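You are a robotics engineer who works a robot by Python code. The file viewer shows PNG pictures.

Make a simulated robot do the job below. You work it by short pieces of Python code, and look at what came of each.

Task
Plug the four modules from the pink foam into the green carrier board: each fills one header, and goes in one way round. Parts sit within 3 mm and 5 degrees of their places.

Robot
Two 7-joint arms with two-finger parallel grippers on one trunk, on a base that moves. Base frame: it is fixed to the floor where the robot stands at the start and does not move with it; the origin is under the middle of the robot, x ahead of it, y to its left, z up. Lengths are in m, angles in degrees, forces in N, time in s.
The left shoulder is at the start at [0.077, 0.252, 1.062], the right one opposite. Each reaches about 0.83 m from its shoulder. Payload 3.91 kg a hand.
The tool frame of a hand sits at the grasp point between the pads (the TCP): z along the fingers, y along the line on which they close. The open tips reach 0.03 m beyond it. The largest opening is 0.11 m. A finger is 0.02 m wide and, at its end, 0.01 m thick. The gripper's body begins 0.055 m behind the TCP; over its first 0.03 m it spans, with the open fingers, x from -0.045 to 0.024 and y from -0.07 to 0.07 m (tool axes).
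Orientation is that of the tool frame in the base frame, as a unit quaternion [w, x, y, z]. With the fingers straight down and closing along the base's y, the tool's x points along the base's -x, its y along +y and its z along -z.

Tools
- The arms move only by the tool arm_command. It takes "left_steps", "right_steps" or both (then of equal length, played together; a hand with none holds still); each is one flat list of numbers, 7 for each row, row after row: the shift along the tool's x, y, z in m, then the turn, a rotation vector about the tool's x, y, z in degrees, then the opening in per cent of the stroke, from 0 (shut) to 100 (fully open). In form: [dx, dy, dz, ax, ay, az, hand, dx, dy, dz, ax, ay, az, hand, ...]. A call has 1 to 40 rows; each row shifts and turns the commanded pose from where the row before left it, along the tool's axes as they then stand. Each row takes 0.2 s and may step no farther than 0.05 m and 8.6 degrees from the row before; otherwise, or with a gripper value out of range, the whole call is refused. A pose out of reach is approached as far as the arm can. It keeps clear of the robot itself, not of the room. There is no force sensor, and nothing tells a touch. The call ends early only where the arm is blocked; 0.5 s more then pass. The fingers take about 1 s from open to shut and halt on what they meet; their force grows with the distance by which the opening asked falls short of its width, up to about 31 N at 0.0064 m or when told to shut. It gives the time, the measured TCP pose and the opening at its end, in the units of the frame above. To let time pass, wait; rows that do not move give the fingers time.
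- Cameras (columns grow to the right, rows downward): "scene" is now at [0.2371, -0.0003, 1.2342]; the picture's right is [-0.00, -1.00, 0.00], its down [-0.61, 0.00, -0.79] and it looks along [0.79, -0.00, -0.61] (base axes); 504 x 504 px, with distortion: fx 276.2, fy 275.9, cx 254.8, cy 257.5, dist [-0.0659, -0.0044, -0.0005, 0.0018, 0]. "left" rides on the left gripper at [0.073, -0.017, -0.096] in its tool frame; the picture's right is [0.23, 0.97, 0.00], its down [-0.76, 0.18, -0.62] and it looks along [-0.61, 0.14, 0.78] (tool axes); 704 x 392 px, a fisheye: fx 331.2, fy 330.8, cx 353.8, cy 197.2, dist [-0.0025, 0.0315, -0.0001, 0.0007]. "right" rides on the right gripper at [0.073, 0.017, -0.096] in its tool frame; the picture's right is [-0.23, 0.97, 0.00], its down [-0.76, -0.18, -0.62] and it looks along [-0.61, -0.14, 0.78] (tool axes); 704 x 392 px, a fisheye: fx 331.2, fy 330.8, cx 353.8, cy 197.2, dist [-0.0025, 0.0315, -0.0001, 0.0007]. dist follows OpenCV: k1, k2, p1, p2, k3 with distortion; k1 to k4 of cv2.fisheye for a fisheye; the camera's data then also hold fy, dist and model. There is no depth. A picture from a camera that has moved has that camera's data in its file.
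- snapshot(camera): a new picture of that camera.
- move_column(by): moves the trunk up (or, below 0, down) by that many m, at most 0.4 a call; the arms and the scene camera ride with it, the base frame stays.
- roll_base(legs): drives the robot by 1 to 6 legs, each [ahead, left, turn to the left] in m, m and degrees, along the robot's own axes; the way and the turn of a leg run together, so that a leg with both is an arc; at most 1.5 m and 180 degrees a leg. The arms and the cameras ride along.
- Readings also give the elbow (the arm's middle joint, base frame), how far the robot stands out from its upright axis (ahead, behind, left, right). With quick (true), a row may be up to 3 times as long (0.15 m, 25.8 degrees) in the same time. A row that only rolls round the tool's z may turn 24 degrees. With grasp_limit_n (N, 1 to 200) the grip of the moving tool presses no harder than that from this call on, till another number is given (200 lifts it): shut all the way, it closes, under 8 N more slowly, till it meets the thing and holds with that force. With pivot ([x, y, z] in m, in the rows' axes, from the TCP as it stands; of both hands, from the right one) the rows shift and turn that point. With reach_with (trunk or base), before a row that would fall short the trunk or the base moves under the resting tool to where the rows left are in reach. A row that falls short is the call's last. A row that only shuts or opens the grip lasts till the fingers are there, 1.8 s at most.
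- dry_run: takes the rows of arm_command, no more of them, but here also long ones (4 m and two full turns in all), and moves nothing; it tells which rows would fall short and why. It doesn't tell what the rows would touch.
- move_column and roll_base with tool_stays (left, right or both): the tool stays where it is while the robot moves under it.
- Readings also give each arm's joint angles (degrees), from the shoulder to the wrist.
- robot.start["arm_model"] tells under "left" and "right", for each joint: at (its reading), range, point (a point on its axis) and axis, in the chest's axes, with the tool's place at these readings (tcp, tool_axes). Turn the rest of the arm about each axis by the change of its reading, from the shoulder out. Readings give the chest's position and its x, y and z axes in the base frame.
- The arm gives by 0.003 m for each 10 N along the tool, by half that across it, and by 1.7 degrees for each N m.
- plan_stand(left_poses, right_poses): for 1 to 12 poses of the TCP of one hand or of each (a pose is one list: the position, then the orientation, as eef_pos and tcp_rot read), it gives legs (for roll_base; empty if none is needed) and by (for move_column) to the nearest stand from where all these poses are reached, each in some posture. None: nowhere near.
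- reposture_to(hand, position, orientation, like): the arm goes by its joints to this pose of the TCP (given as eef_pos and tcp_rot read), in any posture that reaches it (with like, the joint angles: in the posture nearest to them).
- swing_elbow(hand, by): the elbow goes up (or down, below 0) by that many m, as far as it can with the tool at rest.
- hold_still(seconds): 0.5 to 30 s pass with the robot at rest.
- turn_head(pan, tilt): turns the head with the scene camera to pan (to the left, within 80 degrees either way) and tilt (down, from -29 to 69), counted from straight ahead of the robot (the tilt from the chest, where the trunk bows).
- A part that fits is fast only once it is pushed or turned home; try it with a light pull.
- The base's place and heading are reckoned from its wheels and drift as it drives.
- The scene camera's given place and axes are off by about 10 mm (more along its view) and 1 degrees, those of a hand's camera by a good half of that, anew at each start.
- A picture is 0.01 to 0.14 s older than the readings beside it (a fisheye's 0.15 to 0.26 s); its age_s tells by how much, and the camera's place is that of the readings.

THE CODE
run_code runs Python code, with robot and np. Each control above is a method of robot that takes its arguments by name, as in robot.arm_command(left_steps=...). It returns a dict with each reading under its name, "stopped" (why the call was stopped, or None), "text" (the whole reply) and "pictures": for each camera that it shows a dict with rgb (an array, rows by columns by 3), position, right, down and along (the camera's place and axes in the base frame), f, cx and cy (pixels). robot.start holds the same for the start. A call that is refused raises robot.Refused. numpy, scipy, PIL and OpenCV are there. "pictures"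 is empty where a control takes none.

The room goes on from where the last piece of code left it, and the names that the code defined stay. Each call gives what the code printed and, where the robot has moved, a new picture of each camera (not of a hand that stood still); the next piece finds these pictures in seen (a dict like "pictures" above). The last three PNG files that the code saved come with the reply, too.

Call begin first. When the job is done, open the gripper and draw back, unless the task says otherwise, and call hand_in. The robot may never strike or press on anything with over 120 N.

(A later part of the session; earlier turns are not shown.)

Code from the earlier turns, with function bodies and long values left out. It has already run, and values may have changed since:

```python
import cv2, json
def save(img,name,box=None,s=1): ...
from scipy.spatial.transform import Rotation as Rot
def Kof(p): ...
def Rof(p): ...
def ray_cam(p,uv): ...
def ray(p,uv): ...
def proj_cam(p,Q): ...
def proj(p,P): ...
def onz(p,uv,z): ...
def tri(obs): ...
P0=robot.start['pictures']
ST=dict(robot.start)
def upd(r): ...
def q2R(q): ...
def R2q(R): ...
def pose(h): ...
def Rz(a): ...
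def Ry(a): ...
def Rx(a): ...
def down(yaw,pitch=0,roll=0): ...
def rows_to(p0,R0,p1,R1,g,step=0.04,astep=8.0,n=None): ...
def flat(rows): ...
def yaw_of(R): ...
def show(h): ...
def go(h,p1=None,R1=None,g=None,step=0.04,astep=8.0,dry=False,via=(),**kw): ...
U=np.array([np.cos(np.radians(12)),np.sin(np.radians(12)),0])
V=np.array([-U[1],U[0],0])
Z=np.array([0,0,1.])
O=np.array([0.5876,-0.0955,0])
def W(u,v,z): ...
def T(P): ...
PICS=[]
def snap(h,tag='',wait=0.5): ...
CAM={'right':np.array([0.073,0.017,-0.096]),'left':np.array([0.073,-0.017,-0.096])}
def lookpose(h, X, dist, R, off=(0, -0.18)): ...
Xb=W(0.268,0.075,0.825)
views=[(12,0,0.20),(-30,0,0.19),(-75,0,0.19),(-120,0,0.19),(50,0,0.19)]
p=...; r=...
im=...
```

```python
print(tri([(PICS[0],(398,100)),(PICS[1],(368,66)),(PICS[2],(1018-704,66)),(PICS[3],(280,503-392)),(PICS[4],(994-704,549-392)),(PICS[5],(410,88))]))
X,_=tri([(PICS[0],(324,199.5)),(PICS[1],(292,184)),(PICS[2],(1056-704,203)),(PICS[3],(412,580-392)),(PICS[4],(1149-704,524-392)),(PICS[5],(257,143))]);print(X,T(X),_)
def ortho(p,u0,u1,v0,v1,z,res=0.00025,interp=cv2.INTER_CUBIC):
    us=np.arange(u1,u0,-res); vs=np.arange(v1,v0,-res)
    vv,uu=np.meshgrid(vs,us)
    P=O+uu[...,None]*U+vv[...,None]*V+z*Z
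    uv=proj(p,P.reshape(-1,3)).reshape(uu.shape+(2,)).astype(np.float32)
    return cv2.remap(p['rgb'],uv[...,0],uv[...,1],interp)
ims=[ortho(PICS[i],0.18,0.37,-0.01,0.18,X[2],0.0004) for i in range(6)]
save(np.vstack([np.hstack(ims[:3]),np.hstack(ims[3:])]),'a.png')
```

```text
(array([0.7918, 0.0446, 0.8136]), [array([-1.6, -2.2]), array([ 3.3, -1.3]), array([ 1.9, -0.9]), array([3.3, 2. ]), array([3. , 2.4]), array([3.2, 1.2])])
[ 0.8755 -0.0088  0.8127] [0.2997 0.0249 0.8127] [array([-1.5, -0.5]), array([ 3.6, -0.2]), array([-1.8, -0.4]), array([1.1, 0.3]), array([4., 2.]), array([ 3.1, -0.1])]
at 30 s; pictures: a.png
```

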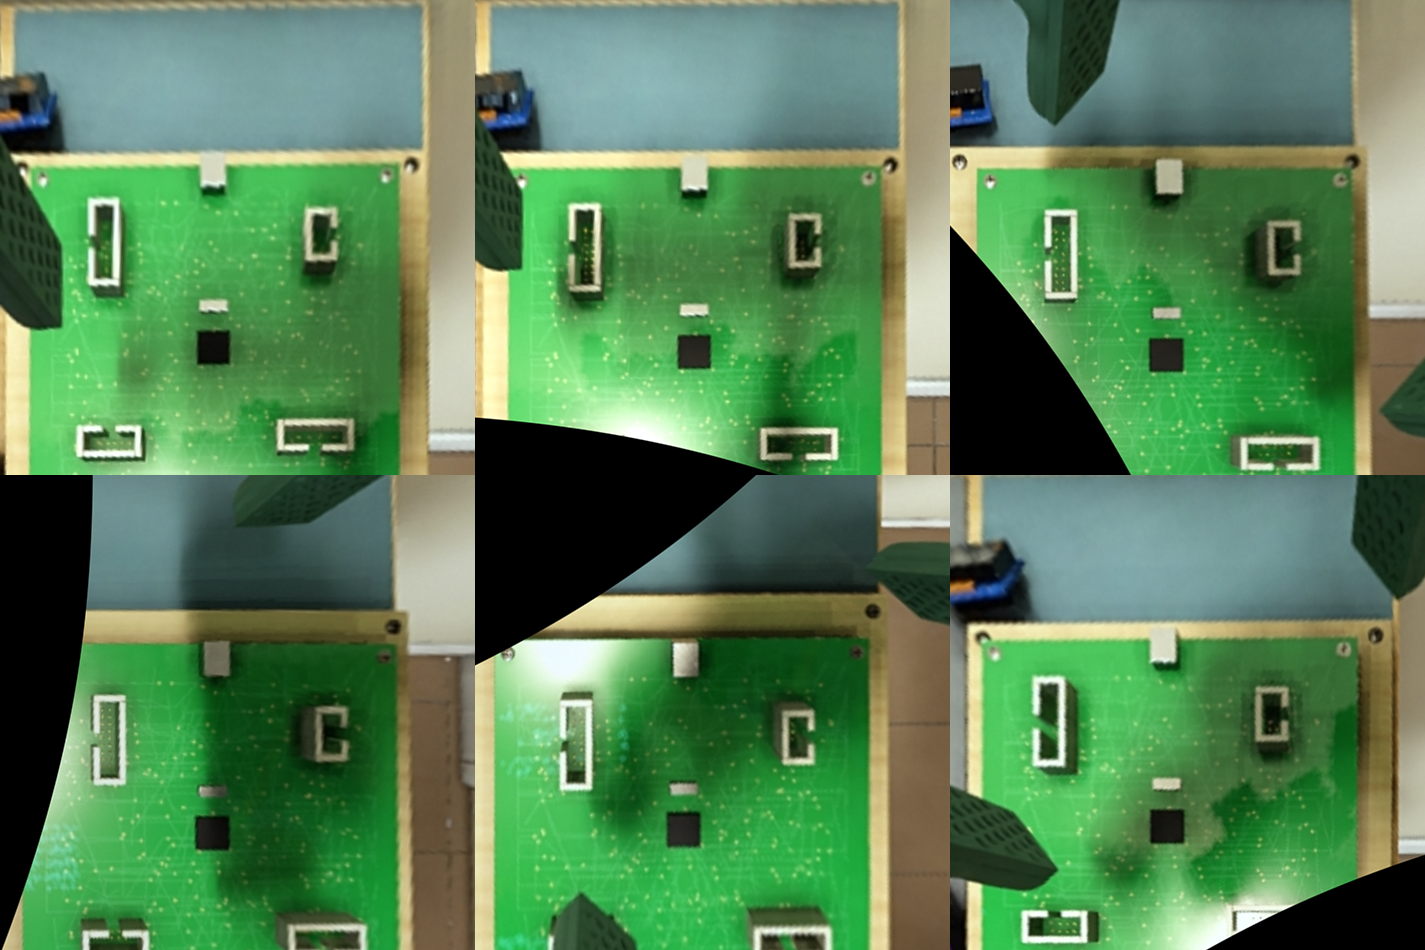

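```python
Xb=W(0.240,0.085,0.813)
views=[(12,22,0,0.21),(12,-22,0,0.23),(12,0,22,0.23),(12,0,-22,0.23),(-70,22,0,0.21),(-70,-20,0,0.23)]
for yaw,pit,rol,d in views:
    R=down(yaw,pit,rol); P=lookpose('right',Xb,d,R,off=(0.05,-0.22)); print(yaw,pit,rol,T(P),R[:,2])
    go('right',P,R,dry=True)
```

```text
12 22 0 [0.2567 0.079  0.9058] [-0.3664 -0.0779 -0.9272]
every row is in reach
12 -22 0 [0.1726 0.08   0.9047] [ 0.3664  0.0779 -0.9272]
every row is in reach
12 0 22 [0.2119 0.1217 0.9171] [ 0.0779 -0.3664 -0.9272]
every row is in reach
12 0 -22 [0.2119 0.0391 0.9133] [-0.0779  0.3664 -0.9272]
every row is in reach
-70 22 0 [0.2364 0.0677 0.9058] [-0.1281  0.352  -0.9272]
every row is in reach
-70 -20 0 [0.2262 0.1478 0.907 ] [ 0.117  -0.3214 -0.9397]
every row is in reach
at 30 s; pictures: scene
```

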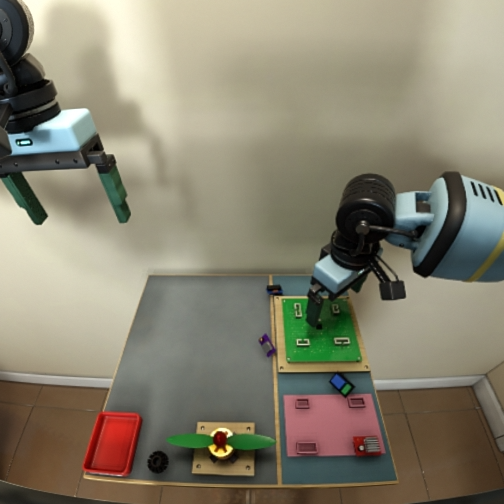

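```python
S=seen['scene']
print(T(onz(S,[(30,387),(100,387),(400,387),(470,386)],0.0)))
print(T(onz(S,[(149,275),(272,275),(345,275),(85,481),(397,484)],0.79)))
print(T(onz(PICS[0],[(124,131),(250,84)],0.0)))
```

```text
[[ 0.3915  1.2785  0.    ]
 [ 0.4113  0.928   0.    ]
 [ 0.4104 -0.4564  0.    ]
 [ 0.3963 -0.7998  0.    ]]
[[ 0.4083  0.4679  0.79  ]
 [ 0.4078  0.1691  0.79  ]
 [ 0.4067 -0.0076  0.79  ]
 [-0.003   0.466   0.79  ]
 [-0.0035  0.0044  0.79  ]]
[[ 0.4034 -0.9132  0.    ]
 [ 0.3991 -0.3225  0.    ]]
at 30 s; pictures: none, as the robot has not moved
```

```python
Xb=W(0.232,0.085,0.813)
views=[(12,17,0,0.21),(12,-22,0,0.23),(12,0,22,0.23),(12,0,-22,0.23),(-70,22,0,0.21),(-70,-20,0,0.23)]
n0=len(PICS)
for yaw,pit,rol,d in views:
    R=down(yaw,pit,rol); P=lookpose('right',Xb,d,R,off=(0.05,-0.18)); print(yaw,pit,rol,T(P),T(P-0.19*R[:,2]))
    r=go('right',P,R); p=snap('right','board')
def sheet(ids,name='a.png',cols=2,box=None,s=1):
    ims=[PICS[i]['rgb'] if box is None else PICS[i]['rgb'][box[1]:box[3],box[0]:box[2]] for i in ids]
    while len(ims)%cols: ims.append(np.zeros_like(ims[0]))
    save(np.vstack([np.hstack(ims[i:i+cols]) for i in range(0,len(ims),cols)]),name,None,s)
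sheet(range(n0,len(PICS)))
```

```text
12 17 0 [0.2327 0.0805 0.9054] [0.2883 0.0805 1.0871]
right t 31.2 p [0.7982 0.0314 0.9048] yaw 11.96 z [-0.286  -0.0598 -0.9564] open 0.1101 q [108.8, 29.9, -84.1, 93.7, -82.4, 99.4, -115.3]
   err mm [-0.3067 -0.2736 -0.6272] deg 0.07
pic 6 right board
12 -22 0 [0.1591 0.0817 0.8981] [0.0879 0.0817 1.0742]
right t 33.2 p [0.725  0.0189 0.9006] yaw 11.60 z [ 0.3748  0.0755 -0.924 ] open 0.1101 q [109.0, 38.7, -92.2, 136.3, -122.5, 92.7, -82.7]
   err mm [-1.1815  1.3782  2.5477] deg 0.65
pic 7 right board
12 0 22 [0.1962 0.1218 0.9127] [0.1962 0.1929 1.0888]
right t 34.9 p [0.7551 0.063  0.9114] yaw 11.93 z [ 0.0782 -0.3706 -0.9255] open 0.1101 q [119.4, 17.0, -98.8, 103.9, -91.6, 103.7, -93.5]
   err mm [ 0.8775 -1.3914 -1.2754] deg 0.27
pic 8 right board
12 0 -22 [0.1962 0.0422 0.9102] [ 0.1962 -0.029   1.0864]
right t 37.0 p [ 0.7721 -0.0118  0.9097] yaw 12.07 z [-0.0803  0.3685 -0.9262] open 0.1101 q [108.0, 54.2, -86.0, 119.0, -86.6, 69.6, -117.6]
   err mm [ 1.3369  1.626  -0.5324] deg 0.19
pic 9 right board
-70 22 0 [0.2288 0.0757 0.905 ] [0.2387 0.0052 1.0812]
right t 40.1 p [0.796  0.025  0.9062] yaw -69.84 z [-0.1286  0.3508 -0.9276] open 0.1101 q [111.7, 45.7, -89.3, 109.6, -82.5, 70.1, -36.8]
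   err mm [ 0.3221 -1.0928  1.1889] deg 0.17
pic 10 right board
-70 -20 0 [0.219  0.1538 0.9005] [0.21   0.2182 1.0791]
right t 42.2 p [0.7669 0.0997 0.8995] yaw -70.45 z [ 0.1177 -0.3215 -0.9396] open 0.1101 q [122.8, 11.5, -103.0, 98.4, -91.2, 97.0, -11.6]
   err mm [-2.9743 -0.7807 -1.0463] deg 0.42
pic 11 right board
at 43 s; pictures: scene, right, a.png
```

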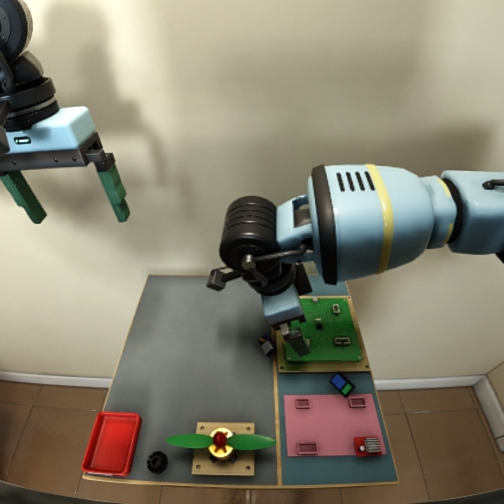

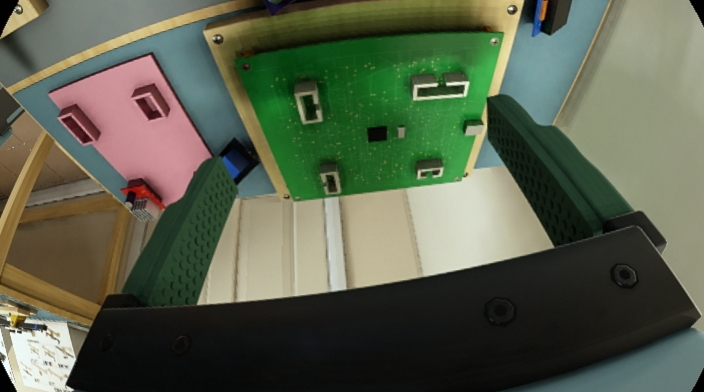

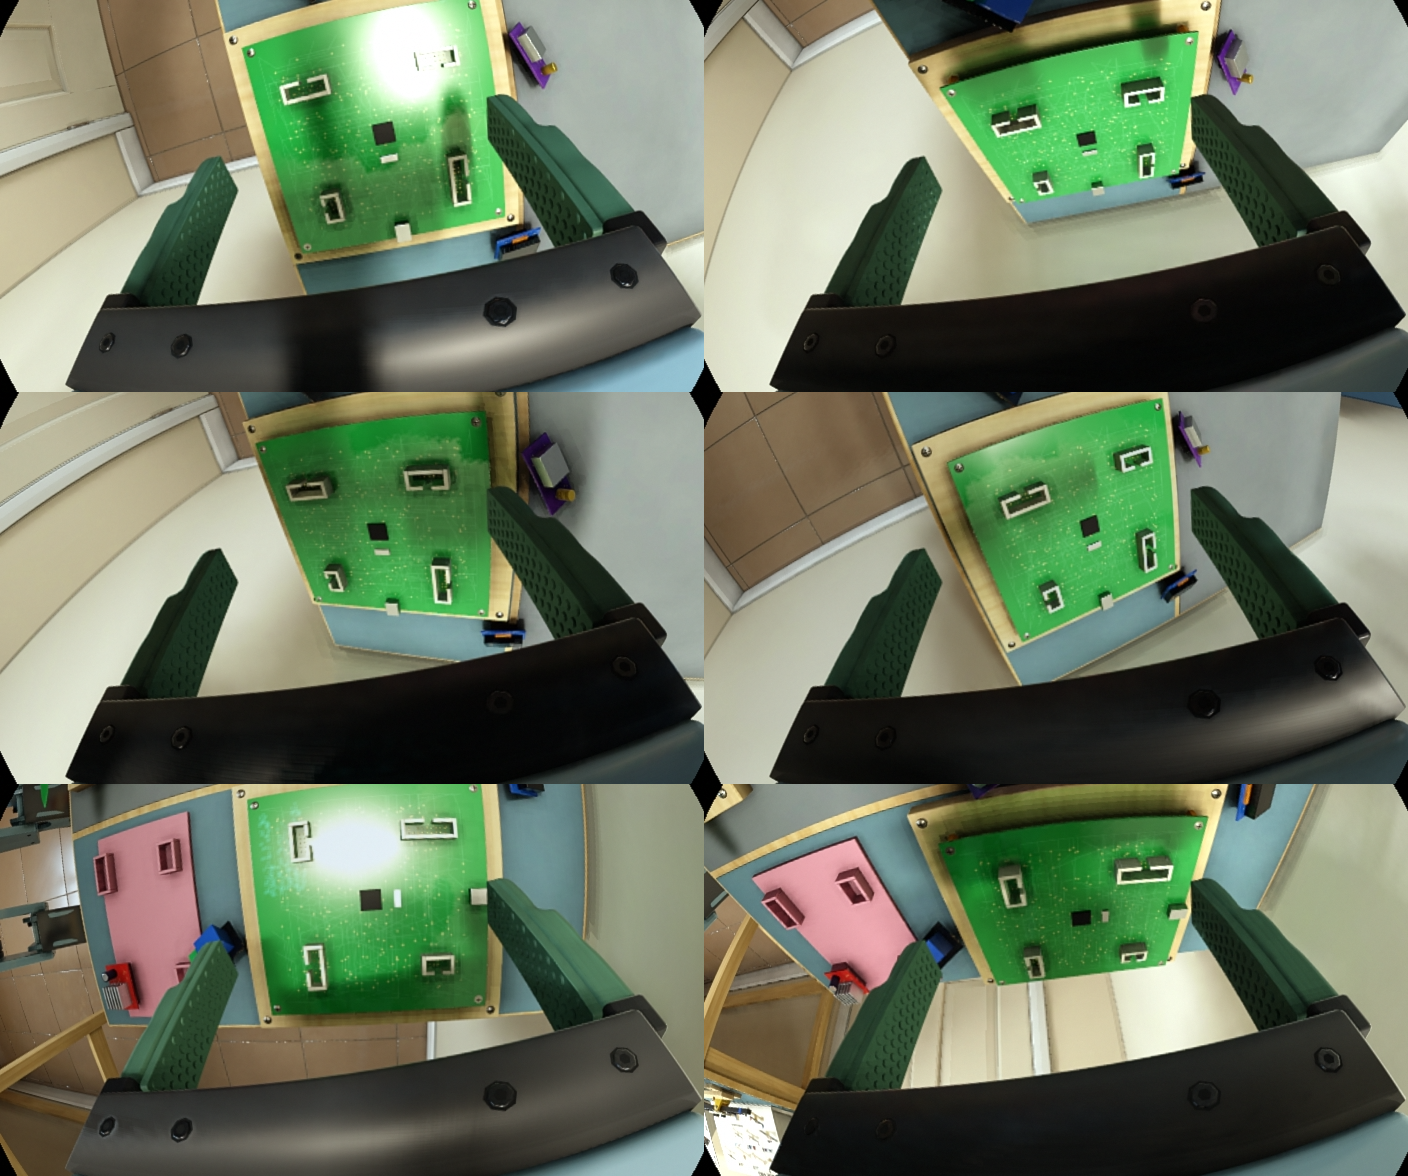

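```python
from scipy.optimize import least_squares
from scipy import ndimage as ndi
for p in PICS:
    p.setdefault('pos0',np.array(p['position'])); p.setdefault('R0',Rof(p))
def orthon(R):
    u,s,vt=np.linalg.svd(R); return u@vt
# nominal mounts
NOM={}
Ms=[p['tcp']['right'][1].T@p['R0'] for p in PICS]; cs=[p['tcp']['right'][1].T@(p['pos0']-p['tcp']['right'][0]) for p in PICS]
NOM['right']=(np.mean(cs,0),orthon(np.mean(Ms,0)))
print(NOM['right'],np.std(cs,0))
def setpose(p,pos,R):
    p['position']=np.array(pos);p['right'],p['down'],p['along']=R[:,0].copy(),R[:,1].copy(),R[:,2].copy()
def tcp_from_cam(p,pos=None,R=None,M=None):
    c,Mr=M or NOM[p['cam']]
    pos=p['pos0'] if pos is None else pos; R=orthon(p['R0']) if R is None else R
    Rt=R@Mr.T; return pos-Rt@c,Rt
BOX=(0.165,0.315,0.01,0.175); RES=0.00025
def px2uv(x,y): return BOX[1]-y*RES, BOX[3]-x*RES
def feat(p,z):
    im=ortho(p,*BOX,z,RES).astype(np.float32)
    g=cv2.GaussianBlur(im,(0,0),2.5)
    green=(g[...,1]>1.12*g[...,0])&(g[...,1]>1.12*g[...,2])&(g[...,1]>45)
    L=np.log(im[...,0]*0.7+im[...,1]*0.3+15)
    f=cv2.GaussianBlur(L,(0,0),1.5)-cv2.GaussianBlur(L,(0,0),4.5)
    m=ndi.binary_erosion(green,iterations=8)
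    # finger mask
    fm=np.ones(p['rgb'].shape[:2],np.uint8)*255
    if p['cam']=='right' and p['open']['right']>0.1:
        cv2.fillPoly(fm,[np.array([(200,155),(222,152),(242,190),(200,310),(110,310),(160,205)]),np.array([(483,95),(510,90),(565,125),(650,215),(555,255),(483,142)]),np.array([(60,310),(300,290),(500,255),(704,200),(704,392),(0,392)])],0)
    q=dict(p);q['rgb']=fm
    m&=ndi.binary_erosion(ortho(q,*BOX,z,RES,cv2.INTER_NEAREST)>0,iterations=3,border_value=1)
    f=np.clip(f,-0.08,0.08)*m
    return f.astype(np.float32),m
def subpix(r,x,y):
    dx=dy=0
    if 0<x<r.shape[1]-1: dx=0.5*(r[y,x-1]-r[y,x+1])/(r[y,x-1]-2*r[y,x]+r[y,x+1]-1e-12)
    if 0<y<r.shape[0]-1: dy=0.5*(r[y-1,x]-r[y+1,x])/(r[y-1,x]-2*r[y,x]+r[y+1,x]-1e-12)
    return x+dx,y+dy
def match(ref,rm,f,m,srch,hw=28,stepg=36,thr=0.5):
    out=[]
    H,Wd=ref.shape
    fp=cv2.copyMakeBorder(f,srch,srch,srch,srch,cv2.BORDER_CONSTANT,value=0)
    for y in range(hw+2,H-hw-2,stepg):
        for x in range(hw+2,Wd-hw-2,stepg):
            if rm[y-hw:y+hw+1,x-hw:x+hw+1].mean()<0.75 or m[y-hw:y+hw+1,x-hw:x+hw+1].mean()<0.7: continue
            t=ref[y-hw:y+hw+1,x-hw:x+hw+1]
            r=cv2.matchTemplate(fp[y-hw:y+hw+1+2*srch,x-hw:x+hw+1+2*srch],t,cv2.TM_CCOEFF_NORMED)
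            _,mv,_,(ix,iy)=cv2.minMaxLoc(r)
            if mv<thr or ix in(0,2*srch) or iy in(0,2*srch): continue
            sx,sy=subpix(r,ix,iy); out.append((x,y,x+sx-srch,y+sy-srch,mv))
    return np.array(out).reshape(-1,5)
ZB=0.8127
F=[feat(p,ZB) for p in PICS]
ref,rm=F[9]
MT=[match(ref,rm,f,m,30) for f,m in F]
for i,mm in enumerate(MT): print(i,len(mm),np.median(mm[:,2:4]-mm[:,:2],0) if len(mm) else None,np.std(mm[:,2:4]-mm[:,:2],0) if len(mm) else None)
save(np.clip(128+np.hstack([F[9][0],F[6][0]])*1500,0,255).astype(np.uint8),'a.png')
```

```text
(array([ 0.0723,  0.0164, -0.095 ]), array([[-0.2282, -0.761 , -0.6073],
       [ 0.9736, -0.1782, -0.1425],
       [ 0.0002, -0.6238,  0.7816]])) [0.0008 0.0008 0.0008]
0 133 [6.7784 5.4159] [2.6579 0.8815]
1 106 [15.771  11.4985] [4.5463 1.7286]
2 90 [10.9642 16.9285] [3.057  2.9158]
3 106 [ 3.2722 19.7651] [2.7455 3.381 ]
4 111 [-1.3846 12.4695] [3.0885 3.0794]
5 112 [12.9215  9.8818] [3.4325 4.1121]
6 103 [16.56   5.273] [5.5237 3.3526]
7 116 [ 13.5019 -27.0141] [3.1303 2.4703]
8 11 [ 28.6575 -14.324 ] [22.9181  7.6021]
9 171 [0.0002 0.0005] [0.009 0.011]
10 94 [-5.4231 -1.5261] [5.4513 3.903 ]
11 102 [22.9497 -7.5749] [6.4412 3.1926]
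at 43 s; pictures: a.png
```

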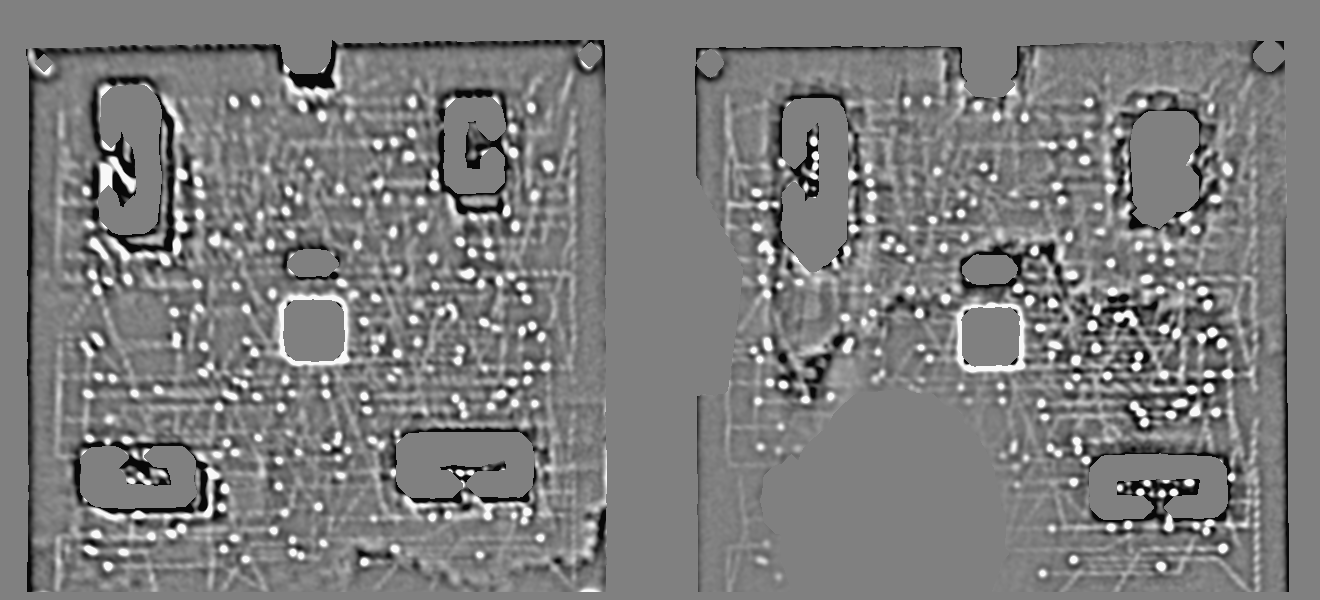

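```python
from scipy.sparse import lil_matrix
NOM['right']=(np.array([0.073,0.017,-0.096]),NOM['right'][1])
c0=np.array([0.0723,0.0164,-0.095])
def obs_from(p,mm,z):
    u,v=px2uv(mm[:,2],mm[:,3]); P=O+u[:,None]*U+v[:,None]*V+z*Z
    return proj(p,P)
def rv(x): return Rot.from_rotvec(x).as_matrix()
def BA(ids,MT,z,init=None,src='cam'):
    keys={};OB=[]
    for j,i in enumerate(ids):
        mm=MT[i]
        if len(mm)<20: continue
        uv=obs_from(PICS[i],mm,z)
        for k,w in zip(mm,uv):
            key=(int(k[0]),int(k[1])); keys.setdefault(key,len(keys)); OB.append((j,keys[key],w[0],w[1]))
    OB=np.array(OB); K=np.array(list(keys)); n=len(ids); N=len(K)
    pts0=np.stack(px2uv(K[:,0],K[:,1]),1)
    tcps=[tcp_from_cam(PICS[i],M=(c0,NOM['right'][1])) if src=='cam' else PICS[i]['tcp']['right'] for i in ids]
    vi=OB[:,0].astype(int); pi=OB[:,1].astype(int)
    def cams(x):
        c=c0+x[:3]; M=NOM['right'][1]@rv(x[3:6]); out=[]
        for j in range(n):
            d=x[7+6*j:13+6*j]; Rt=rv(d[3:])@tcps[j][1]; pt=tcps[j][0]+d[:3]
            out.append((pt+Rt@c,Rt@M))
        return out
    def fun(x):
        C=cams(x); pts=x[7+6*n:].reshape(-1,2); P=O+pts[:,:1]*U+pts[:,1:]*V+x[6]*Z
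        Cp=np.array([c[0] for c in C]);CR=np.array([c[1] for c in C])
        Q=np.einsum('ni,nij->nj',P[pi]-Cp[vi],CR[vi])
        e=(proj_cam(PICS[ids[0]],Q)-OB[:,2:])/0.25
        e=e/np.sqrt(np.sqrt(1+(e**2).sum(1,keepdims=True)/2))
        d=x[7:7+6*n].reshape(n,6)
        return np.r_[e.ravel(),(d/np.array([.0008]*3+[.002]*3)).ravel(),x[:3]/0.005,x[3:6]/0.012]
    x0=np.r_[np.zeros(6),z,np.zeros(6*n),pts0.ravel()]
    for it in range(12):
        # gauss-newton with structured finite differences
        f0=fun(x0); J=np.zeros((len(f0),len(x0))); h=1e-6
        for k in range(7):
            x=x0.copy();x[k]+=h;J[:,k]=(fun(x)-f0)/h
        rows=np.arange(2*len(OB))
        for k in range(6):
            x=x0.copy();x[7+k:7+6*n:6]+=h;df=(fun(x)-f0)/h
            J[rows,7+6*np.repeat(vi,2)+k]=df[rows]
            rr=2*len(OB)+6*np.arange(n)+k; J[rr,7+6*np.arange(n)+k]=df[rr]
        for k in range(2):
            x=x0.copy();x[7+6*n+k::2]+=h;df=(fun(x)-f0)/h
            J[rows,7+6*n+2*np.repeat(pi,2)+k]=df[rows]
        H=J.T@J; dx=np.linalg.solve(H,-J.T@f0); x0=x0+dx*(0.6 if it<8 else 0.5)
    cov=np.linalg.inv(H); sd=np.sqrt(np.diag(cov))
    C=cams(x0); pts=x0[7+6*n:].reshape(-1,2); P=O+pts[:,:1]*U+pts[:,1:]*V+x0[6]*Z
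    Cp=np.array([c[0] for c in C]);CR=np.array([c[1] for c in C])
    e=proj_cam(PICS[ids[0]],np.einsum('ni,nij->nj',P[pi]-Cp[vi],CR[vi]))-OB[:,2:]
    print('med px',np.median(np.linalg.norm(e,axis=1)),'mount mm',x0[:3]*1e3,'sd',sd[:3]*1e3,'deg',np.degrees(x0[3:6]),'sd',np.degrees(sd[3:6]),'z',x0[6],sd[6])
    d=x0[7:7+6*n].reshape(n,6); print(np.c_[d[:,:3]*1e3,np.degrees(d[:,3:])].round(2))
    return x0,C
MT[8]=match(ref,rm,*F[8],50)
ids=list(range(12))
xa,Ca=BA(ids,MT,ZB,src='cam')
xb,Cb=BA(ids,MT,ZB,src='tcp')
```

```text
med px 0.10761181191821563 mount mm [-6.5133 -1.3892  5.2274] sd [0.816  0.4366 1.7745] deg [-0.3609  0.4869  0.7713] sd [0.043  0.1034 0.1134] z 0.8231238611176569 0.0009118267378797882
[[ 0.8  -0.84  0.4   0.05 -0.02  0.03]
 [ 0.45  0.66  0.46 -0.1  -0.09  0.03]
 [ 0.24  0.22  0.18  0.04 -0.1  -0.03]
 [ 0.71  0.2   0.33  0.03 -0.05  0.02]
 [-0.15  0.46  0.27  0.04 -0.11 -0.01]
 [ 1.91  0.9  -0.76 -0.09 -0.12  0.03]
 [-0.14  0.6  -0.65  0.04 -0.02 -0.13]
 [ 0.26 -0.09 -0.74 -0.1  -0.04  0.05]
 [-0.32  0.38 -0.63  0.03  0.06 -0.01]
 [ 0.67  0.6   1.12 -0.05  0.    0.  ]
 [-0.86  0.4   0.77  0.14  0.   -0.01]
 [-1.16 -0.02  0.22 -0.03 -0.07 -0.04]]
med px 0.10842897238041659 mount mm [-5.8415 -1.7278  4.5787] sd [0.8162 0.4374 1.7744] deg [-0.3586  0.5281  0.7113] sd [0.043  0.1034 0.1134] z 0.8228871946134764 0.0009117481651842459
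[[-0.71  0.39  0.52 -0.01  0.03  0.03]
 [ 0.84  0.83 -0.65 -0.01 -0.1  -0.01]
 [ 1.44  0.07 -0.25  0.05 -0.08  0.02]
 [-0.23 -0.14  0.2  -0.04 -0.03 -0.1 ]
 [-0.18  0.39 -0.4   0.06 -0.19 -0.06]
 [ 1.26  0.55  0.11 -0.07 -0.08  0.  ]
 [ 0.48  0.26  0.46  0.05 -0.07 -0.12]
 [ 1.11 -0.3  -0.68 -0.04 -0.06  0.1 ]
 [ 0.66  0.06  0.08 -0.12 -0.03  0.06]
 [-0.8  -0.15  0.46 -0.15 -0.02  0.11]
 [-1.29  0.31 -0.22  0.15 -0.   -0.08]
 [-0.21  1.19  1.33  0.02 -0.07  0.06]]
at 43 s; pictures: none, as the robot has not moved
```

```python
for k in range(6):
    upd(robot.hold_still(seconds=0.5)); p=robot.snapshot(camera='right')['pictures']['right']
    q=dict(p);q['cam']='right';q['pos0']=np.array(p['position']);q['R0']=Rof(p)
    print(ST['time'],ST['right_eef_pos'],ST['right_tcp_rot'],tcp_from_cam(q,M=(c0,NOM['right'][1]))[0],ST['chest position'],p['age_s'])
    g=cv2.cvtColor(p['rgb'],cv2.COLOR_RGB2GRAY).astype(np.float32)[40:200,260:480]
    if k==0:g0=g
    else: print('   shift',cv2.phaseCorrelate(g0,g)[0])
print(PICS[11]['tcp']['right'][0],tcp_from_cam(PICS[11],M=(c0,NOM['right'][1]))[0])
```

```text
43.2 [0.7669, 0.0996, 0.8995] [0.142, 0.568, 0.805, -0.099] [0.768  0.101  0.9006] [0.3552, 0.0723, 1.1327] 0.215
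43.7 [0.7669, 0.0996, 0.8995] [0.142, 0.568, 0.805, -0.099] [0.7681 0.101  0.9006] [0.3552, 0.0723, 1.1327] 0.227
   shift (0.4682215512102772, -0.05225752107142512)
44.2 [0.7669, 0.0996, 0.8995] [0.142, 0.568, 0.805, -0.099] [0.7681 0.101  0.9006] [0.3552, 0.0723, 1.1327] 0.206
   shift (0.46446453379897434, -0.06386097230981136)
44.7 [0.7669, 0.0996, 0.8995] [0.142, 0.568, 0.805, -0.099] [0.7681 0.101  0.9006] [0.3552, 0.0723, 1.1327] 0.218
   shift (0.47024071143401613, -0.05181687302717819)
45.2 [0.7669, 0.0996, 0.8995] [0.142, 0.568, 0.805, -0.099] [0.7681 0.101  0.9006] [0.3552, 0.0723, 1.1327] 0.23
   shift (0.49470023120802864, -0.03296235924611324)
45.7 [0.7669, 0.0996, 0.8995] [0.142, 0.568, 0.805, -0.099] [0.7681 0.101  0.9006] [0.3552, 0.0723, 1.1327] 0.209
   shift (0.4799898865626915, -0.037285325067969666)
[0.7669 0.0996 0.8996] [0.7681 0.1011 0.9007]
at 46 s; pictures: scene
```

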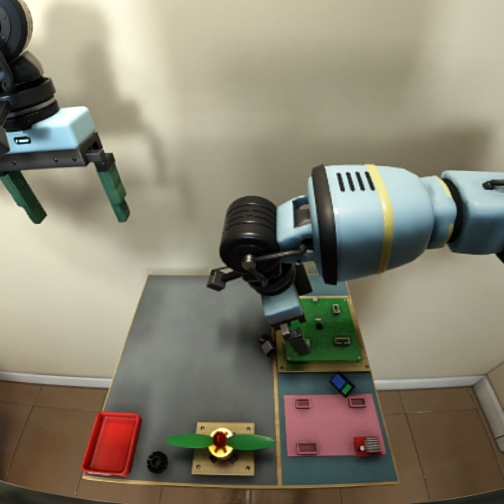

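```python
def tcp_avg(p):
    h=p['cam']
    a,Ra=tcp_from_cam(p,M=NOM[h]); b,Rb=p['tcp'][h]
    return (a+b)/2,orthon(Ra+Rb)
MOUNT={'right':(c0+xa[:3],NOM['right'][1]@rv(xa[3:6]))}
def BA(ids,MT,z,h='right',fixpts=False,nit=15,sig=(.0005,.0015)):
    keys={};OB=[]
    for j,i in enumerate(ids):
        mm=MT[i]
        if len(mm)<12: continue
        uv=obs_from(PICS[i],mm,z)
        for k,w in zip(mm,uv):
            key=(int(k[0]),int(k[1])); keys.setdefault(key,len(keys)); OB.append((j,keys[key],w[0],w[1]))
    OB=np.array(OB); K=np.array(list(keys)); n=len(ids); N=len(K)
    pts0=np.stack(px2uv(K[:,0],K[:,1]),1)
    tcps=[tcp_avg(PICS[i]) for i in ids]
    vi=OB[:,0].astype(int); pi=OB[:,1].astype(int)
    def cams(x):
        c=NOM[h][0]+x[:3]; M=NOM[h][1]@rv(x[3:6]); out=[]
        for j in range(n):
            d=x[7+6*j:13+6*j]; Rt=rv(d[3:])@tcps[j][1]; pt=tcps[j][0]+d[:3]
            out.append((pt+Rt@c,Rt@M))
        return out
    def rep(x):
        C=cams(x); pts=x[7+6*n:].reshape(-1,2); P=O+pts[:,:1]*U+pts[:,1:]*V+x[6]*Z
        Cp=np.array([c[0] for c in C]);CR=np.array([c[1] for c in C])
        return proj_cam(PICS[ids[0]],np.einsum('ni,nij->nj',P[pi]-Cp[vi],CR[vi]))-OB[:,2:]
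    def fun(x,w):
        d=x[7:7+6*n].reshape(n,6)
        return np.r_[(rep(x)*w/0.2).ravel(),(d/np.array([sig[0]]*3+[sig[1]]*3)).ravel(),x[:3]/0.005,x[3:6]/0.012]
    x0=np.r_[np.zeros(6),z,np.zeros(6*n),pts0.ravel()]
    w=np.ones((len(OB),1))
    for it in range(nit):
        if it>2: w=1/np.sqrt(1+(rep(x0)**2).sum(1,keepdims=True)/0.25**2)
        f0=fun(x0,w); J=np.zeros((len(f0),len(x0))); hh=1e-7
        for k in range(7):
            x=x0.copy();x[k]+=hh;J[:,k]=(fun(x,w)-f0)/hh
        rows=np.arange(2*len(OB))
        for k in range(6):
            x=x0.copy();x[7+k:7+6*n:6]+=hh;df=(fun(x,w)-f0)/hh
            J[rows,7+6*np.repeat(vi,2)+k]=df[rows]
            rr=2*len(OB)+6*np.arange(n)+k; J[rr,7+6*np.arange(n)+k]=df[rr]
        for k in range(2):
            x=x0.copy();x[7+6*n+k::2]+=hh;df=(fun(x,w)-f0)/hh
            J[rows,7+6*n+2*np.repeat(pi,2)+k]=df[rows]
        nf=7+6*n if fixpts else len(x0)
        J=J[:,:nf]; H=J.T@J
        if fixpts: H[6,6]+=1e16
        x0[:nf]+=np.linalg.solve(H,-J.T@f0)
    sd=np.sqrt(np.diag(np.linalg.inv(H))); e=rep(x0)
    print('med px',np.median(np.linalg.norm(e,axis=1)),'mount mm',x0[:3]*1e3,'sd',sd[:3]*1e3,'deg',np.degrees(x0[3:6]),'sd',np.degrees(sd[3:6]),'z',x0[6],sd[6])
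    d=x0[7:7+6*n].reshape(n,6); print(np.c_[d[:,:3]*1e3,np.degrees(d[:,3:])].round(2))
    MOUNT[h]=(NOM[h][0]+x0[:3],NOM[h][1]@rv(x0[3:6]))
    for i,c in zip(ids,cams(x0)): setpose(PICS[i],*c)
    return x0
def mkref(ids,z):
    F={i:feat(PICS[i],z) for i in ids}
    s=sum(F[i][0] for i in ids); c=sum(F[i][1].astype(float) for i in ids)
    return (s/np.maximum(c,1)).astype(np.float32)*(c>=min(5,len(ids)//2)),c>=min(5,len(ids)//2),F
x=BA(ids,MT,ZB); ZB=x[6]
for k in range(2):
    ref,rm,F=mkref(ids,ZB)
    MT={i:match(ref,rm,*F[i],6,hw=24,stepg=32) for i in ids}; print([len(MT[i]) for i in ids])
    x=BA(ids,MT,ZB); ZB=x[6]
ref,rm,F=mkref(ids,ZB)
save(np.clip(128+ref*1500,0,255).astype(np.uint8),'a.png')
```

```text
med px 0.10289212975278751 mount mm [-8.102  -2.7383  8.3788] sd [0.5367 0.3043 1.1743] deg [-0.3464  0.5595  0.7045] sd [0.0339 0.0804 0.087 ] z 0.8225485901747713 0.0005829579699876803
[[-0.44 -0.25  0.22  0.01  0.    0.02]
 [-0.19  0.44 -0.14 -0.04 -0.06  0.01]
 [ 0.26  0.12  0.04  0.02 -0.06 -0.01]
 [ 0.08 -0.17  0.34 -0.01 -0.02 -0.04]
 [-0.08 -0.12  0.05  0.04 -0.13 -0.03]
 [ 0.5   0.06 -0.27 -0.03 -0.08  0.03]
 [ 0.06  0.3  -0.06  0.02 -0.02 -0.11]
 [ 0.56 -0.42 -0.98 -0.06 -0.03  0.08]
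 [-0.03  0.03 -0.68 -0.03 -0.01  0.03]
 [-0.14 -0.09  0.68 -0.06 -0.01  0.06]
 [-0.47 -0.02  0.26  0.08  0.02 -0.04]
 [-0.1   0.13  0.53 -0.01 -0.06 -0.  ]]
[170, 148, 153, 161, 172, 145, 163, 181, 175, 182, 156, 180]
med px 0.09099546197871786 mount mm [-8.0985 -2.8036  8.4276] sd [0.5312 0.2806 1.1667] deg [-0.3523  0.5836  0.6922] sd [0.0295 0.0701 0.0788] z 0.8226019759064664 0.0005791041809468958
[[-0.47 -0.26  0.22  0.02 -0.01  0.02]
 [-0.15  0.45 -0.11 -0.04 -0.03 -0.  ]
 [ 0.28  0.12 -0.04  0.01 -0.03 -0.02]
 [ 0.08 -0.14  0.38 -0.   -0.01 -0.04]
 [-0.07 -0.12  0.06  0.06 -0.1  -0.04]
 [ 0.46  0.08 -0.27 -0.   -0.12  0.03]
 [-0.02  0.31 -0.06  0.02 -0.07 -0.13]
 [ 0.64 -0.46 -0.97 -0.02  0.    0.08]
 [-0.    0.06 -0.68 -0.06  0.01  0.03]
 [-0.13 -0.13  0.65 -0.02 -0.01  0.07]
 [-0.49 -0.07  0.31  0.13  0.02 -0.02]
 [-0.11  0.16  0.52 -0.06 -0.05  0.  ]]
[170, 148, 152, 162, 171, 146, 164, 182, 174, 183, 156, 181]
med px 0.09163458228853265 mount mm [-8.0923 -2.8109  8.4194] sd [0.5312 0.2806 1.1665] deg [-0.3525  0.5863  0.6925] sd [0.0294 0.0701 0.0788] z 0.8226135008347937 0.000579002652650465
[[-0.48 -0.26  0.22  0.02 -0.02  0.02]
 [-0.16  0.45 -0.12 -0.03 -0.03 -0.  ]
 [ 0.28  0.12 -0.05  0.01 -0.03 -0.02]
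 [ 0.08 -0.14  0.39  0.   -0.01 -0.03]
 [-0.07 -0.12  0.06  0.07 -0.1  -0.04]
 [ 0.45  0.08 -0.28  0.   -0.12  0.03]
 [-0.03  0.31 -0.06  0.02 -0.07 -0.13]
 [ 0.66 -0.47 -0.97 -0.01  0.01  0.08]
 [ 0.    0.07 -0.67 -0.07  0.01  0.03]
 [-0.13 -0.13  0.65 -0.02 -0.01  0.07]
 [-0.49 -0.08  0.31  0.14  0.02 -0.02]
 [-0.11  0.17  0.53 -0.06 -0.05  0.  ]]
at 46 s; pictures: a.png
```

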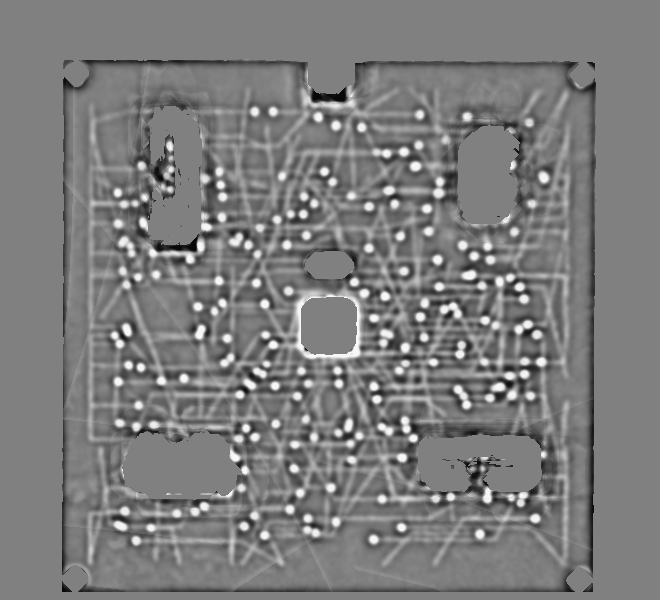

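```python
def tool2px(h,P):
    c,M=MOUNT[h]; return proj_cam(P0[h],(np.asarray(P,float).reshape(-1,3)-c)@M)
im=cv2.resize(PICS[0]['rgb'],None,fx=2,fy=2,interpolation=cv2.INTER_CUBIC)
def mark(im,uv,s=1,off=(0,0),col=(255,0,0),r=2):
    for a in np.atleast_2d(uv):
        cv2.circle(im,(int(round(((a[0]-off[0]+.5)*s-.5)*16)),int(round(((a[1]-off[1]+.5)*s-.5)*16))),r*16,col,-1,cv2.LINE_AA,4)
mark(im,tool2px('right',[(x,y,z) for x in(-.01,.01) for y in(-.055,.055,-.065,.065) for z in(0.03,0,-0.03)]),2)
mark(im,tool2px('right',[(0,0,0),(0,0,0.03)]),2,col=(0,0,255))
save(im,'a.png')
HC={'A':(0.2705,0.131),'B':(0.2705,0.053),'C':(0.199,0.130),'D':(0.199,0.055)}
for k,(u,v) in HC.items():
    sc=[]
    zs=np.arange(0.004,0.014,0.0005)
    for dz in zs:
        A=np.array([ortho(PICS[i],u-0.02,u+0.02,v-0.02,v+0.02,ZB+dz,0.00025).astype(np.float32) for i in ids])
        L=np.log(A[...,0]+A[...,2]+20); L=L-np.array([cv2.GaussianBlur(l,(0,0),8) for l in L])
        sc.append(np.clip(np.median(L,0),0,None).__pow__(2).sum())
    print(k,zs[np.argmax(sc)],np.round(sc))
```

```text
A 0.008500000000000004 [263. 339. 422. 505. 587. 668. 741. 799. 843. 862. 827. 776. 713. 635. 550. 462. 376. 295. 217. 152.]
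B 0.008500000000000004 [202. 261. 325. 384. 442. 495. 541. 576. 606. 625. 614. 585. 543. 492. 435. 373. 308. 245. 185. 135.]
C 0.008500000000000004 [ 17.  22.  30.  42.  61. 105. 183. 290. 432. 550. 504. 352. 216. 122.  66.  38.  23.  15.   9.   6.]
D 0.008500000000000004 [143. 193. 264. 353. 464. 581. 683. 759. 800. 817. 801. 766. 702. 604. 481. 355. 252. 178. 129.  95.]
at 46 s; pictures: a.png
```

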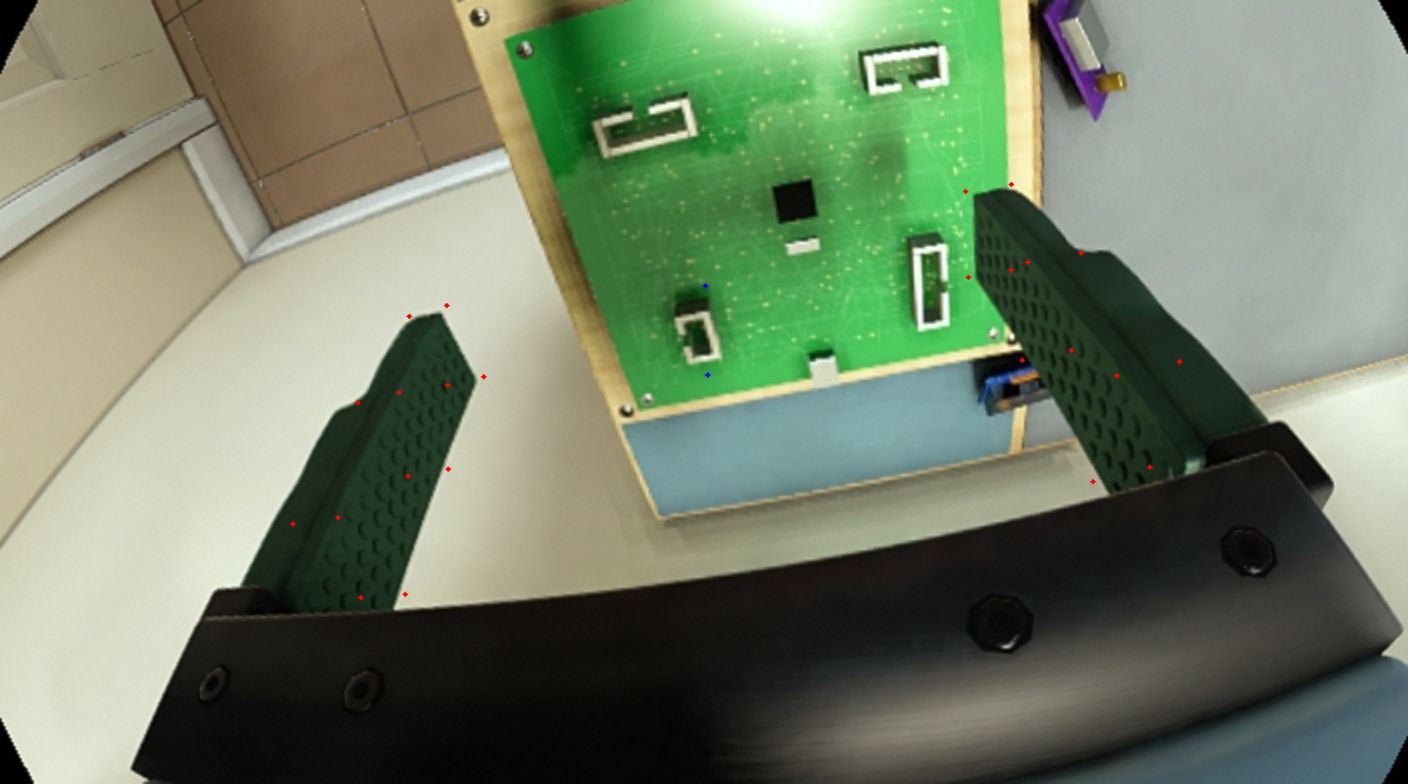

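```python
ZR=ZB+0.0086
def grid(im,u1,v1,res,step=0.005):
    im=im.copy();H,Wd=im.shape[:2]
    for u in np.arange(np.floor(u1/step)*step,u1-H*res,-step):
        y=int(round((u1-u)/res)); cv2.line(im,(0,y),(8,y),(255,255,0),1); cv2.putText(im,'%d'%round(u*1000),(10,y+4),0,0.4,(255,255,0),1)
    for v in np.arange(np.floor(v1/step)*step,v1-Wd*res,-step):
        x=int(round((v1-v)/res)); cv2.line(im,(x,0),(x,8),(255,255,0),1); cv2.putText(im,'%d'%round(v*1000),(x-12,20),0,0.4,(255,255,0),1)
    return im
HIM={}
out=[]
for k,(u,v) in HC.items():
    A=np.array([ortho(PICS[i],u-0.022,u+0.022,v-0.022,v+0.022,ZR,0.0001)[:440,:440].astype(np.float32) for i in ids])
    A=A/np.percentile(A[...,0],96,axis=(1,2))[:,None,None,None]*220
    HIM[k]=np.median(A,0); out.append(grid(np.clip(HIM[k],0,255).astype(np.uint8),u+0.022,v+0.022,0.0001))
save(np.vstack([np.hstack(out[:2]),np.hstack(out[2:])]),'a.png')
```

```text
at 46 s; pictures: a.png
```

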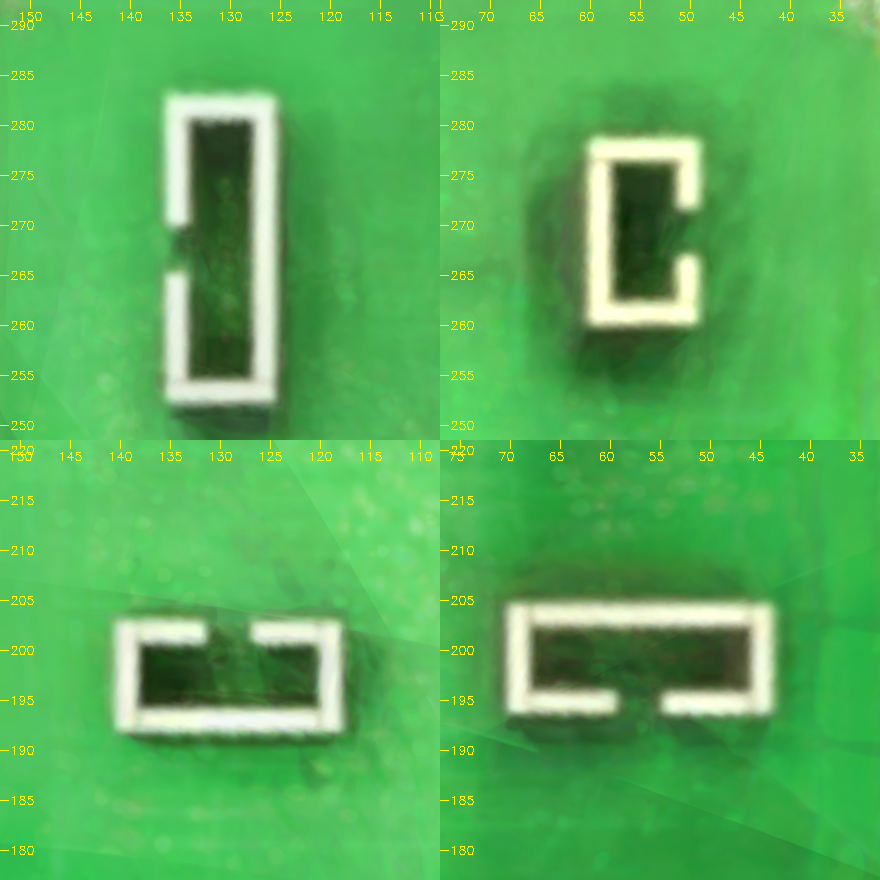

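```python
from scipy.special import erf
HD={}
init={'A':(267.7,131.0,30.7,90),'B':(269.4,54.7,18.6,-90),'C':(197.4,129.2,22.7,0),'D':(199.2,56.7,26.7,180)} # notch direction angle in uv
for k,(u,v) in HC.items():
    g=HIM[k][...,2]; yy,xx=np.mgrid[:440,:440]; uu=(u+0.022)*1e3-yy*.1; vv=(v+0.022)*1e3-xx*.1
    def box(a,b,ha,hb,s): return (erf((ha-abs(a))/s)+1)*(erf((hb-abs(b))/s)+1)/4
    def mod(x):
        th=np.radians(x[3]); n=(uu-x[0])*np.cos(th)+(vv-x[1])*np.sin(th); l=-(uu-x[0])*np.sin(th)+(vv-x[1])*np.cos(th)
        o=box(l,n,x[2]/2,x[4]/2,x[7]); i=box(l,n,x[2]/2-x[5],x[4]/2-x[5],x[7]); t=box(l,n-x[4]/2,x[6]/2,x[5]+1.0,x[7])
        return x[8]*(1-o)+x[9]*i+(o-i)*(x[10]*(1-t)+x[9]*t)
    x0=list(init[k])+[11,2.2,4.5,0.5,80,30,220]
    m=(mod(np.array(x0[:8]+[0,1,1]))>0.5); m=ndi.binary_dilation(m,iterations=15)
    s=least_squares(lambda x:(mod(x)-g)[m],x0); print(k,s.x.round(2)); HD[k]=s.x
Xp=W(0.215,0.185,0.81)
print(tri([(PICS[6],(531,50)),(PICS[7],(1234-704,60)),(PICS[8],(548,468-392)),(PICS[9],(1192-704,438-392))]))
print(tri([(PICS[6],(553,67)),(PICS[7],(1249-704,79)),(PICS[8],(570,494-392)),(PICS[9],(1205-704,449-392))]))
print(T(tri([(PICS[6],(553,67)),(PICS[7],(1249-704,79)),(PICS[8],(570,494-392)),(PICS[9],(1205-704,449-392))])[0]))
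print(T(tri([(PICS[6],(519,240)),(PICS[8],(503,634-392)),(PICS[5],(440,239)),(PICS[2],(1244-704,50))])[0]))
# table height from wooden base corner screws and table points
print(T(tri([(PICS[6],(234,40)),(PICS[7],(922-704,68)),(PICS[8],(250,429-392)),(PICS[9],(927-704,452-392))])[0]))
print(T(tri([(PICS[0],(329,259)),(PICS[1],(307,252)),(PICS[2],(1126-704,246)),(PICS[8],(336,647-392))])[0]))
```

```text
A [267.63 131.    30.66  89.87  11.     2.24   4.24   0.67  73.26  38.23 230.03]
B [269.43  54.68  18.56 -90.29  11.09   2.24   4.48   0.73  59.65  29.34 225.94]
C [197.42 129.24  22.71  -0.2   11.08   2.3    4.27   0.58  69.63  37.84 225.44]
D [199.17  57.05  26.62 179.71  10.96   2.22   4.49   0.66  55.83  38.37 221.2 ]
(array([0.7433, 0.136 , 0.8099]), [array([-0.1,  0.1]), array([-0.1,  1.3]), array([1. , 2.1]), array([-1.2, -2.3])])
(array([0.7527, 0.1499, 0.8141]), [array([-0.6,  0.6]), array([-0.2, -1.2]), array([-0.7,  0.6]), array([ 1.3, -0.2])])
[0.2125 0.2057 0.8141]
[0.3258 0.1737 0.8164]
[0.1571 0.0174 0.8112]
[0.3863 0.0074 0.8001]
at 46 s; pictures: none, as the robot has not moved
```

```python
def apply_mount(p):
    t,R=tcp_avg(p); c,M=MOUNT[p['cam']]; setpose(p,t+R@c,R@M)
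_snap=snap
def snap(h,tag='',wait=0.5):
    p=_snap(h,tag,wait); p['pos0']=np.array(p['position']); p['R0']=Rof(p)
    if h in MOUNT: apply_mount(p)
    return p
def lookpose(h,X,dist,R,off=(0,-0.18)):
    c,M=MOUNT[h]; d=M@np.array([off[0],off[1],1.]); d/=np.linalg.norm(d)
    return np.asarray(X)-R@(c+dist*d)
def virt(p,X,size=0.07,n=420,up=Z):
    # virtual pinhole crop centred on X
    a=np.asarray(X)-p['position']; d=np.linalg.norm(a); a=a/d
    r=np.cross(a,up); r/=np.linalg.norm(r); dn=np.cross(a,r)
    s=(np.arange(n)-(n-1)/2)*size/n; xx,yy=np.meshgrid(s,s)
    P=np.asarray(X)+xx[...,None]*r+yy[...,None]*dn
    uv=proj(p,P.reshape(-1,3)).reshape(n,n,2).astype(np.float32)
    im=cv2.remap(p['rgb'],uv[...,0],uv[...,1],cv2.INTER_CUBIC)
    q=dict(position=p['position'],right=r,down=dn,along=a,f=d*n/size,fy=d*n/size,cx=(n-1)/2,cy=(n-1)/2,dist=np.zeros(5),model='radial',rgb=im,id=p.get('id'))
    return q
def gam(im,g=0.65): return (255*(im/255.)**g).astype(np.uint8)
def vsheet(ids,X,size=0.07,n=460,cols=3,name='a.png',g=0.65,draw=None,up=Z):
    VS=[virt(PICS[i],X,size,n,up) for i in ids]; ims=[]
    for q in VS:
        im=gam(q['rgb'],g).copy()
        if draw: draw(im,q)
        cv2.putText(im,str(q['id']),(5,18),0,0.6,(255,255,0),2); ims.append(im)
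    while len(ims)%cols: ims.append(np.zeros_like(ims[0]))
    save(np.vstack([np.hstack(ims[i:i+cols]) for i in range(0,len(ims),cols)]),name)
    return {q['id']:q for q in VS}
Xp=W(0.198,0.19,0.81)
n0=len(PICS)
for yaw,pit,d in [(-78,0,0.155),(-150,0,0.155),(-20,0,0.155),(25,0,0.16),(70,0,0.165)]:
    R=down(yaw,pit); P=lookpose('right',Xp,d,R,off=(0.0,-0.33)); print(yaw,T(P))
    P[2]=max(P[2],0.878)
    r=go('right',P,R); p=snap('right','purple')
VS=vsheet(list(range(n0,len(PICS)))+[7],Xp)
```

```text
-78 [0.1943 0.1789 0.8674]
right t 46.9 p [0.7422 0.1188 0.879 ] yaw -77.82 z [-0.0059  0.0022 -1.    ] open 0.1101 q [116.2, 19.9, -97.3, 105.9, -93.6, 82.7, -4.0]
   err mm [ 1.7344 -1.0516  1.    ] deg 0.40
pic 12 right purple
-150 [0.1863 0.1901 0.8674]
right t 49.7 p [0.7302 0.1313 0.8769] yaw -150.09 z [ 0.0005 -0.0019 -1.    ] open 0.1101 q [114.7, 17.5, -95.9, 105.9, -95.1, 84.4, 70.7]
   err mm [-0.0748  2.1489 -1.1   ] deg 0.15
pic 13 right purple
-20 [0.2055 0.181  0.8674]
right t 54.1 p [0.7516 0.1223 0.878 ] yaw -20.04 z [ 0.0046  0.0032 -1.    ] open 0.1101 q [116.7, 18.9, -98.3, 103.5, -93.4, 81.6, -63.1]
   err mm [ 0.6305 -1.928   0.    ] deg 0.33
pic 14 right purple
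25 [0.2079 0.1888 0.8721]
right t 56.1 p [0.7515 0.1355 0.8787] yaw 25.29 z [ 0.0004 -0.002  -1.    ] open 0.1101 q [117.1, 16.7, -98.8, 101.2, -92.4, 81.5, -108.7]
   err mm [-0.2124  3.0592  0.7   ] deg 0.32
pic 15 right purple
70 [0.2046 0.1949 0.8768]
right t 58.2 p [0.7475 0.1353 0.8776] yaw 69.89 z [-0.0033 -0.0023 -1.    ] open 0.1101 q [117.4, 16.4, -99.6, 101.8, -92.1, 80.7, -152.4]
   err mm [ 0.2658 -2.3856 -0.4   ] deg 0.25
pic 16 right purple
at 59 s; pictures: scene, right, a.png
```

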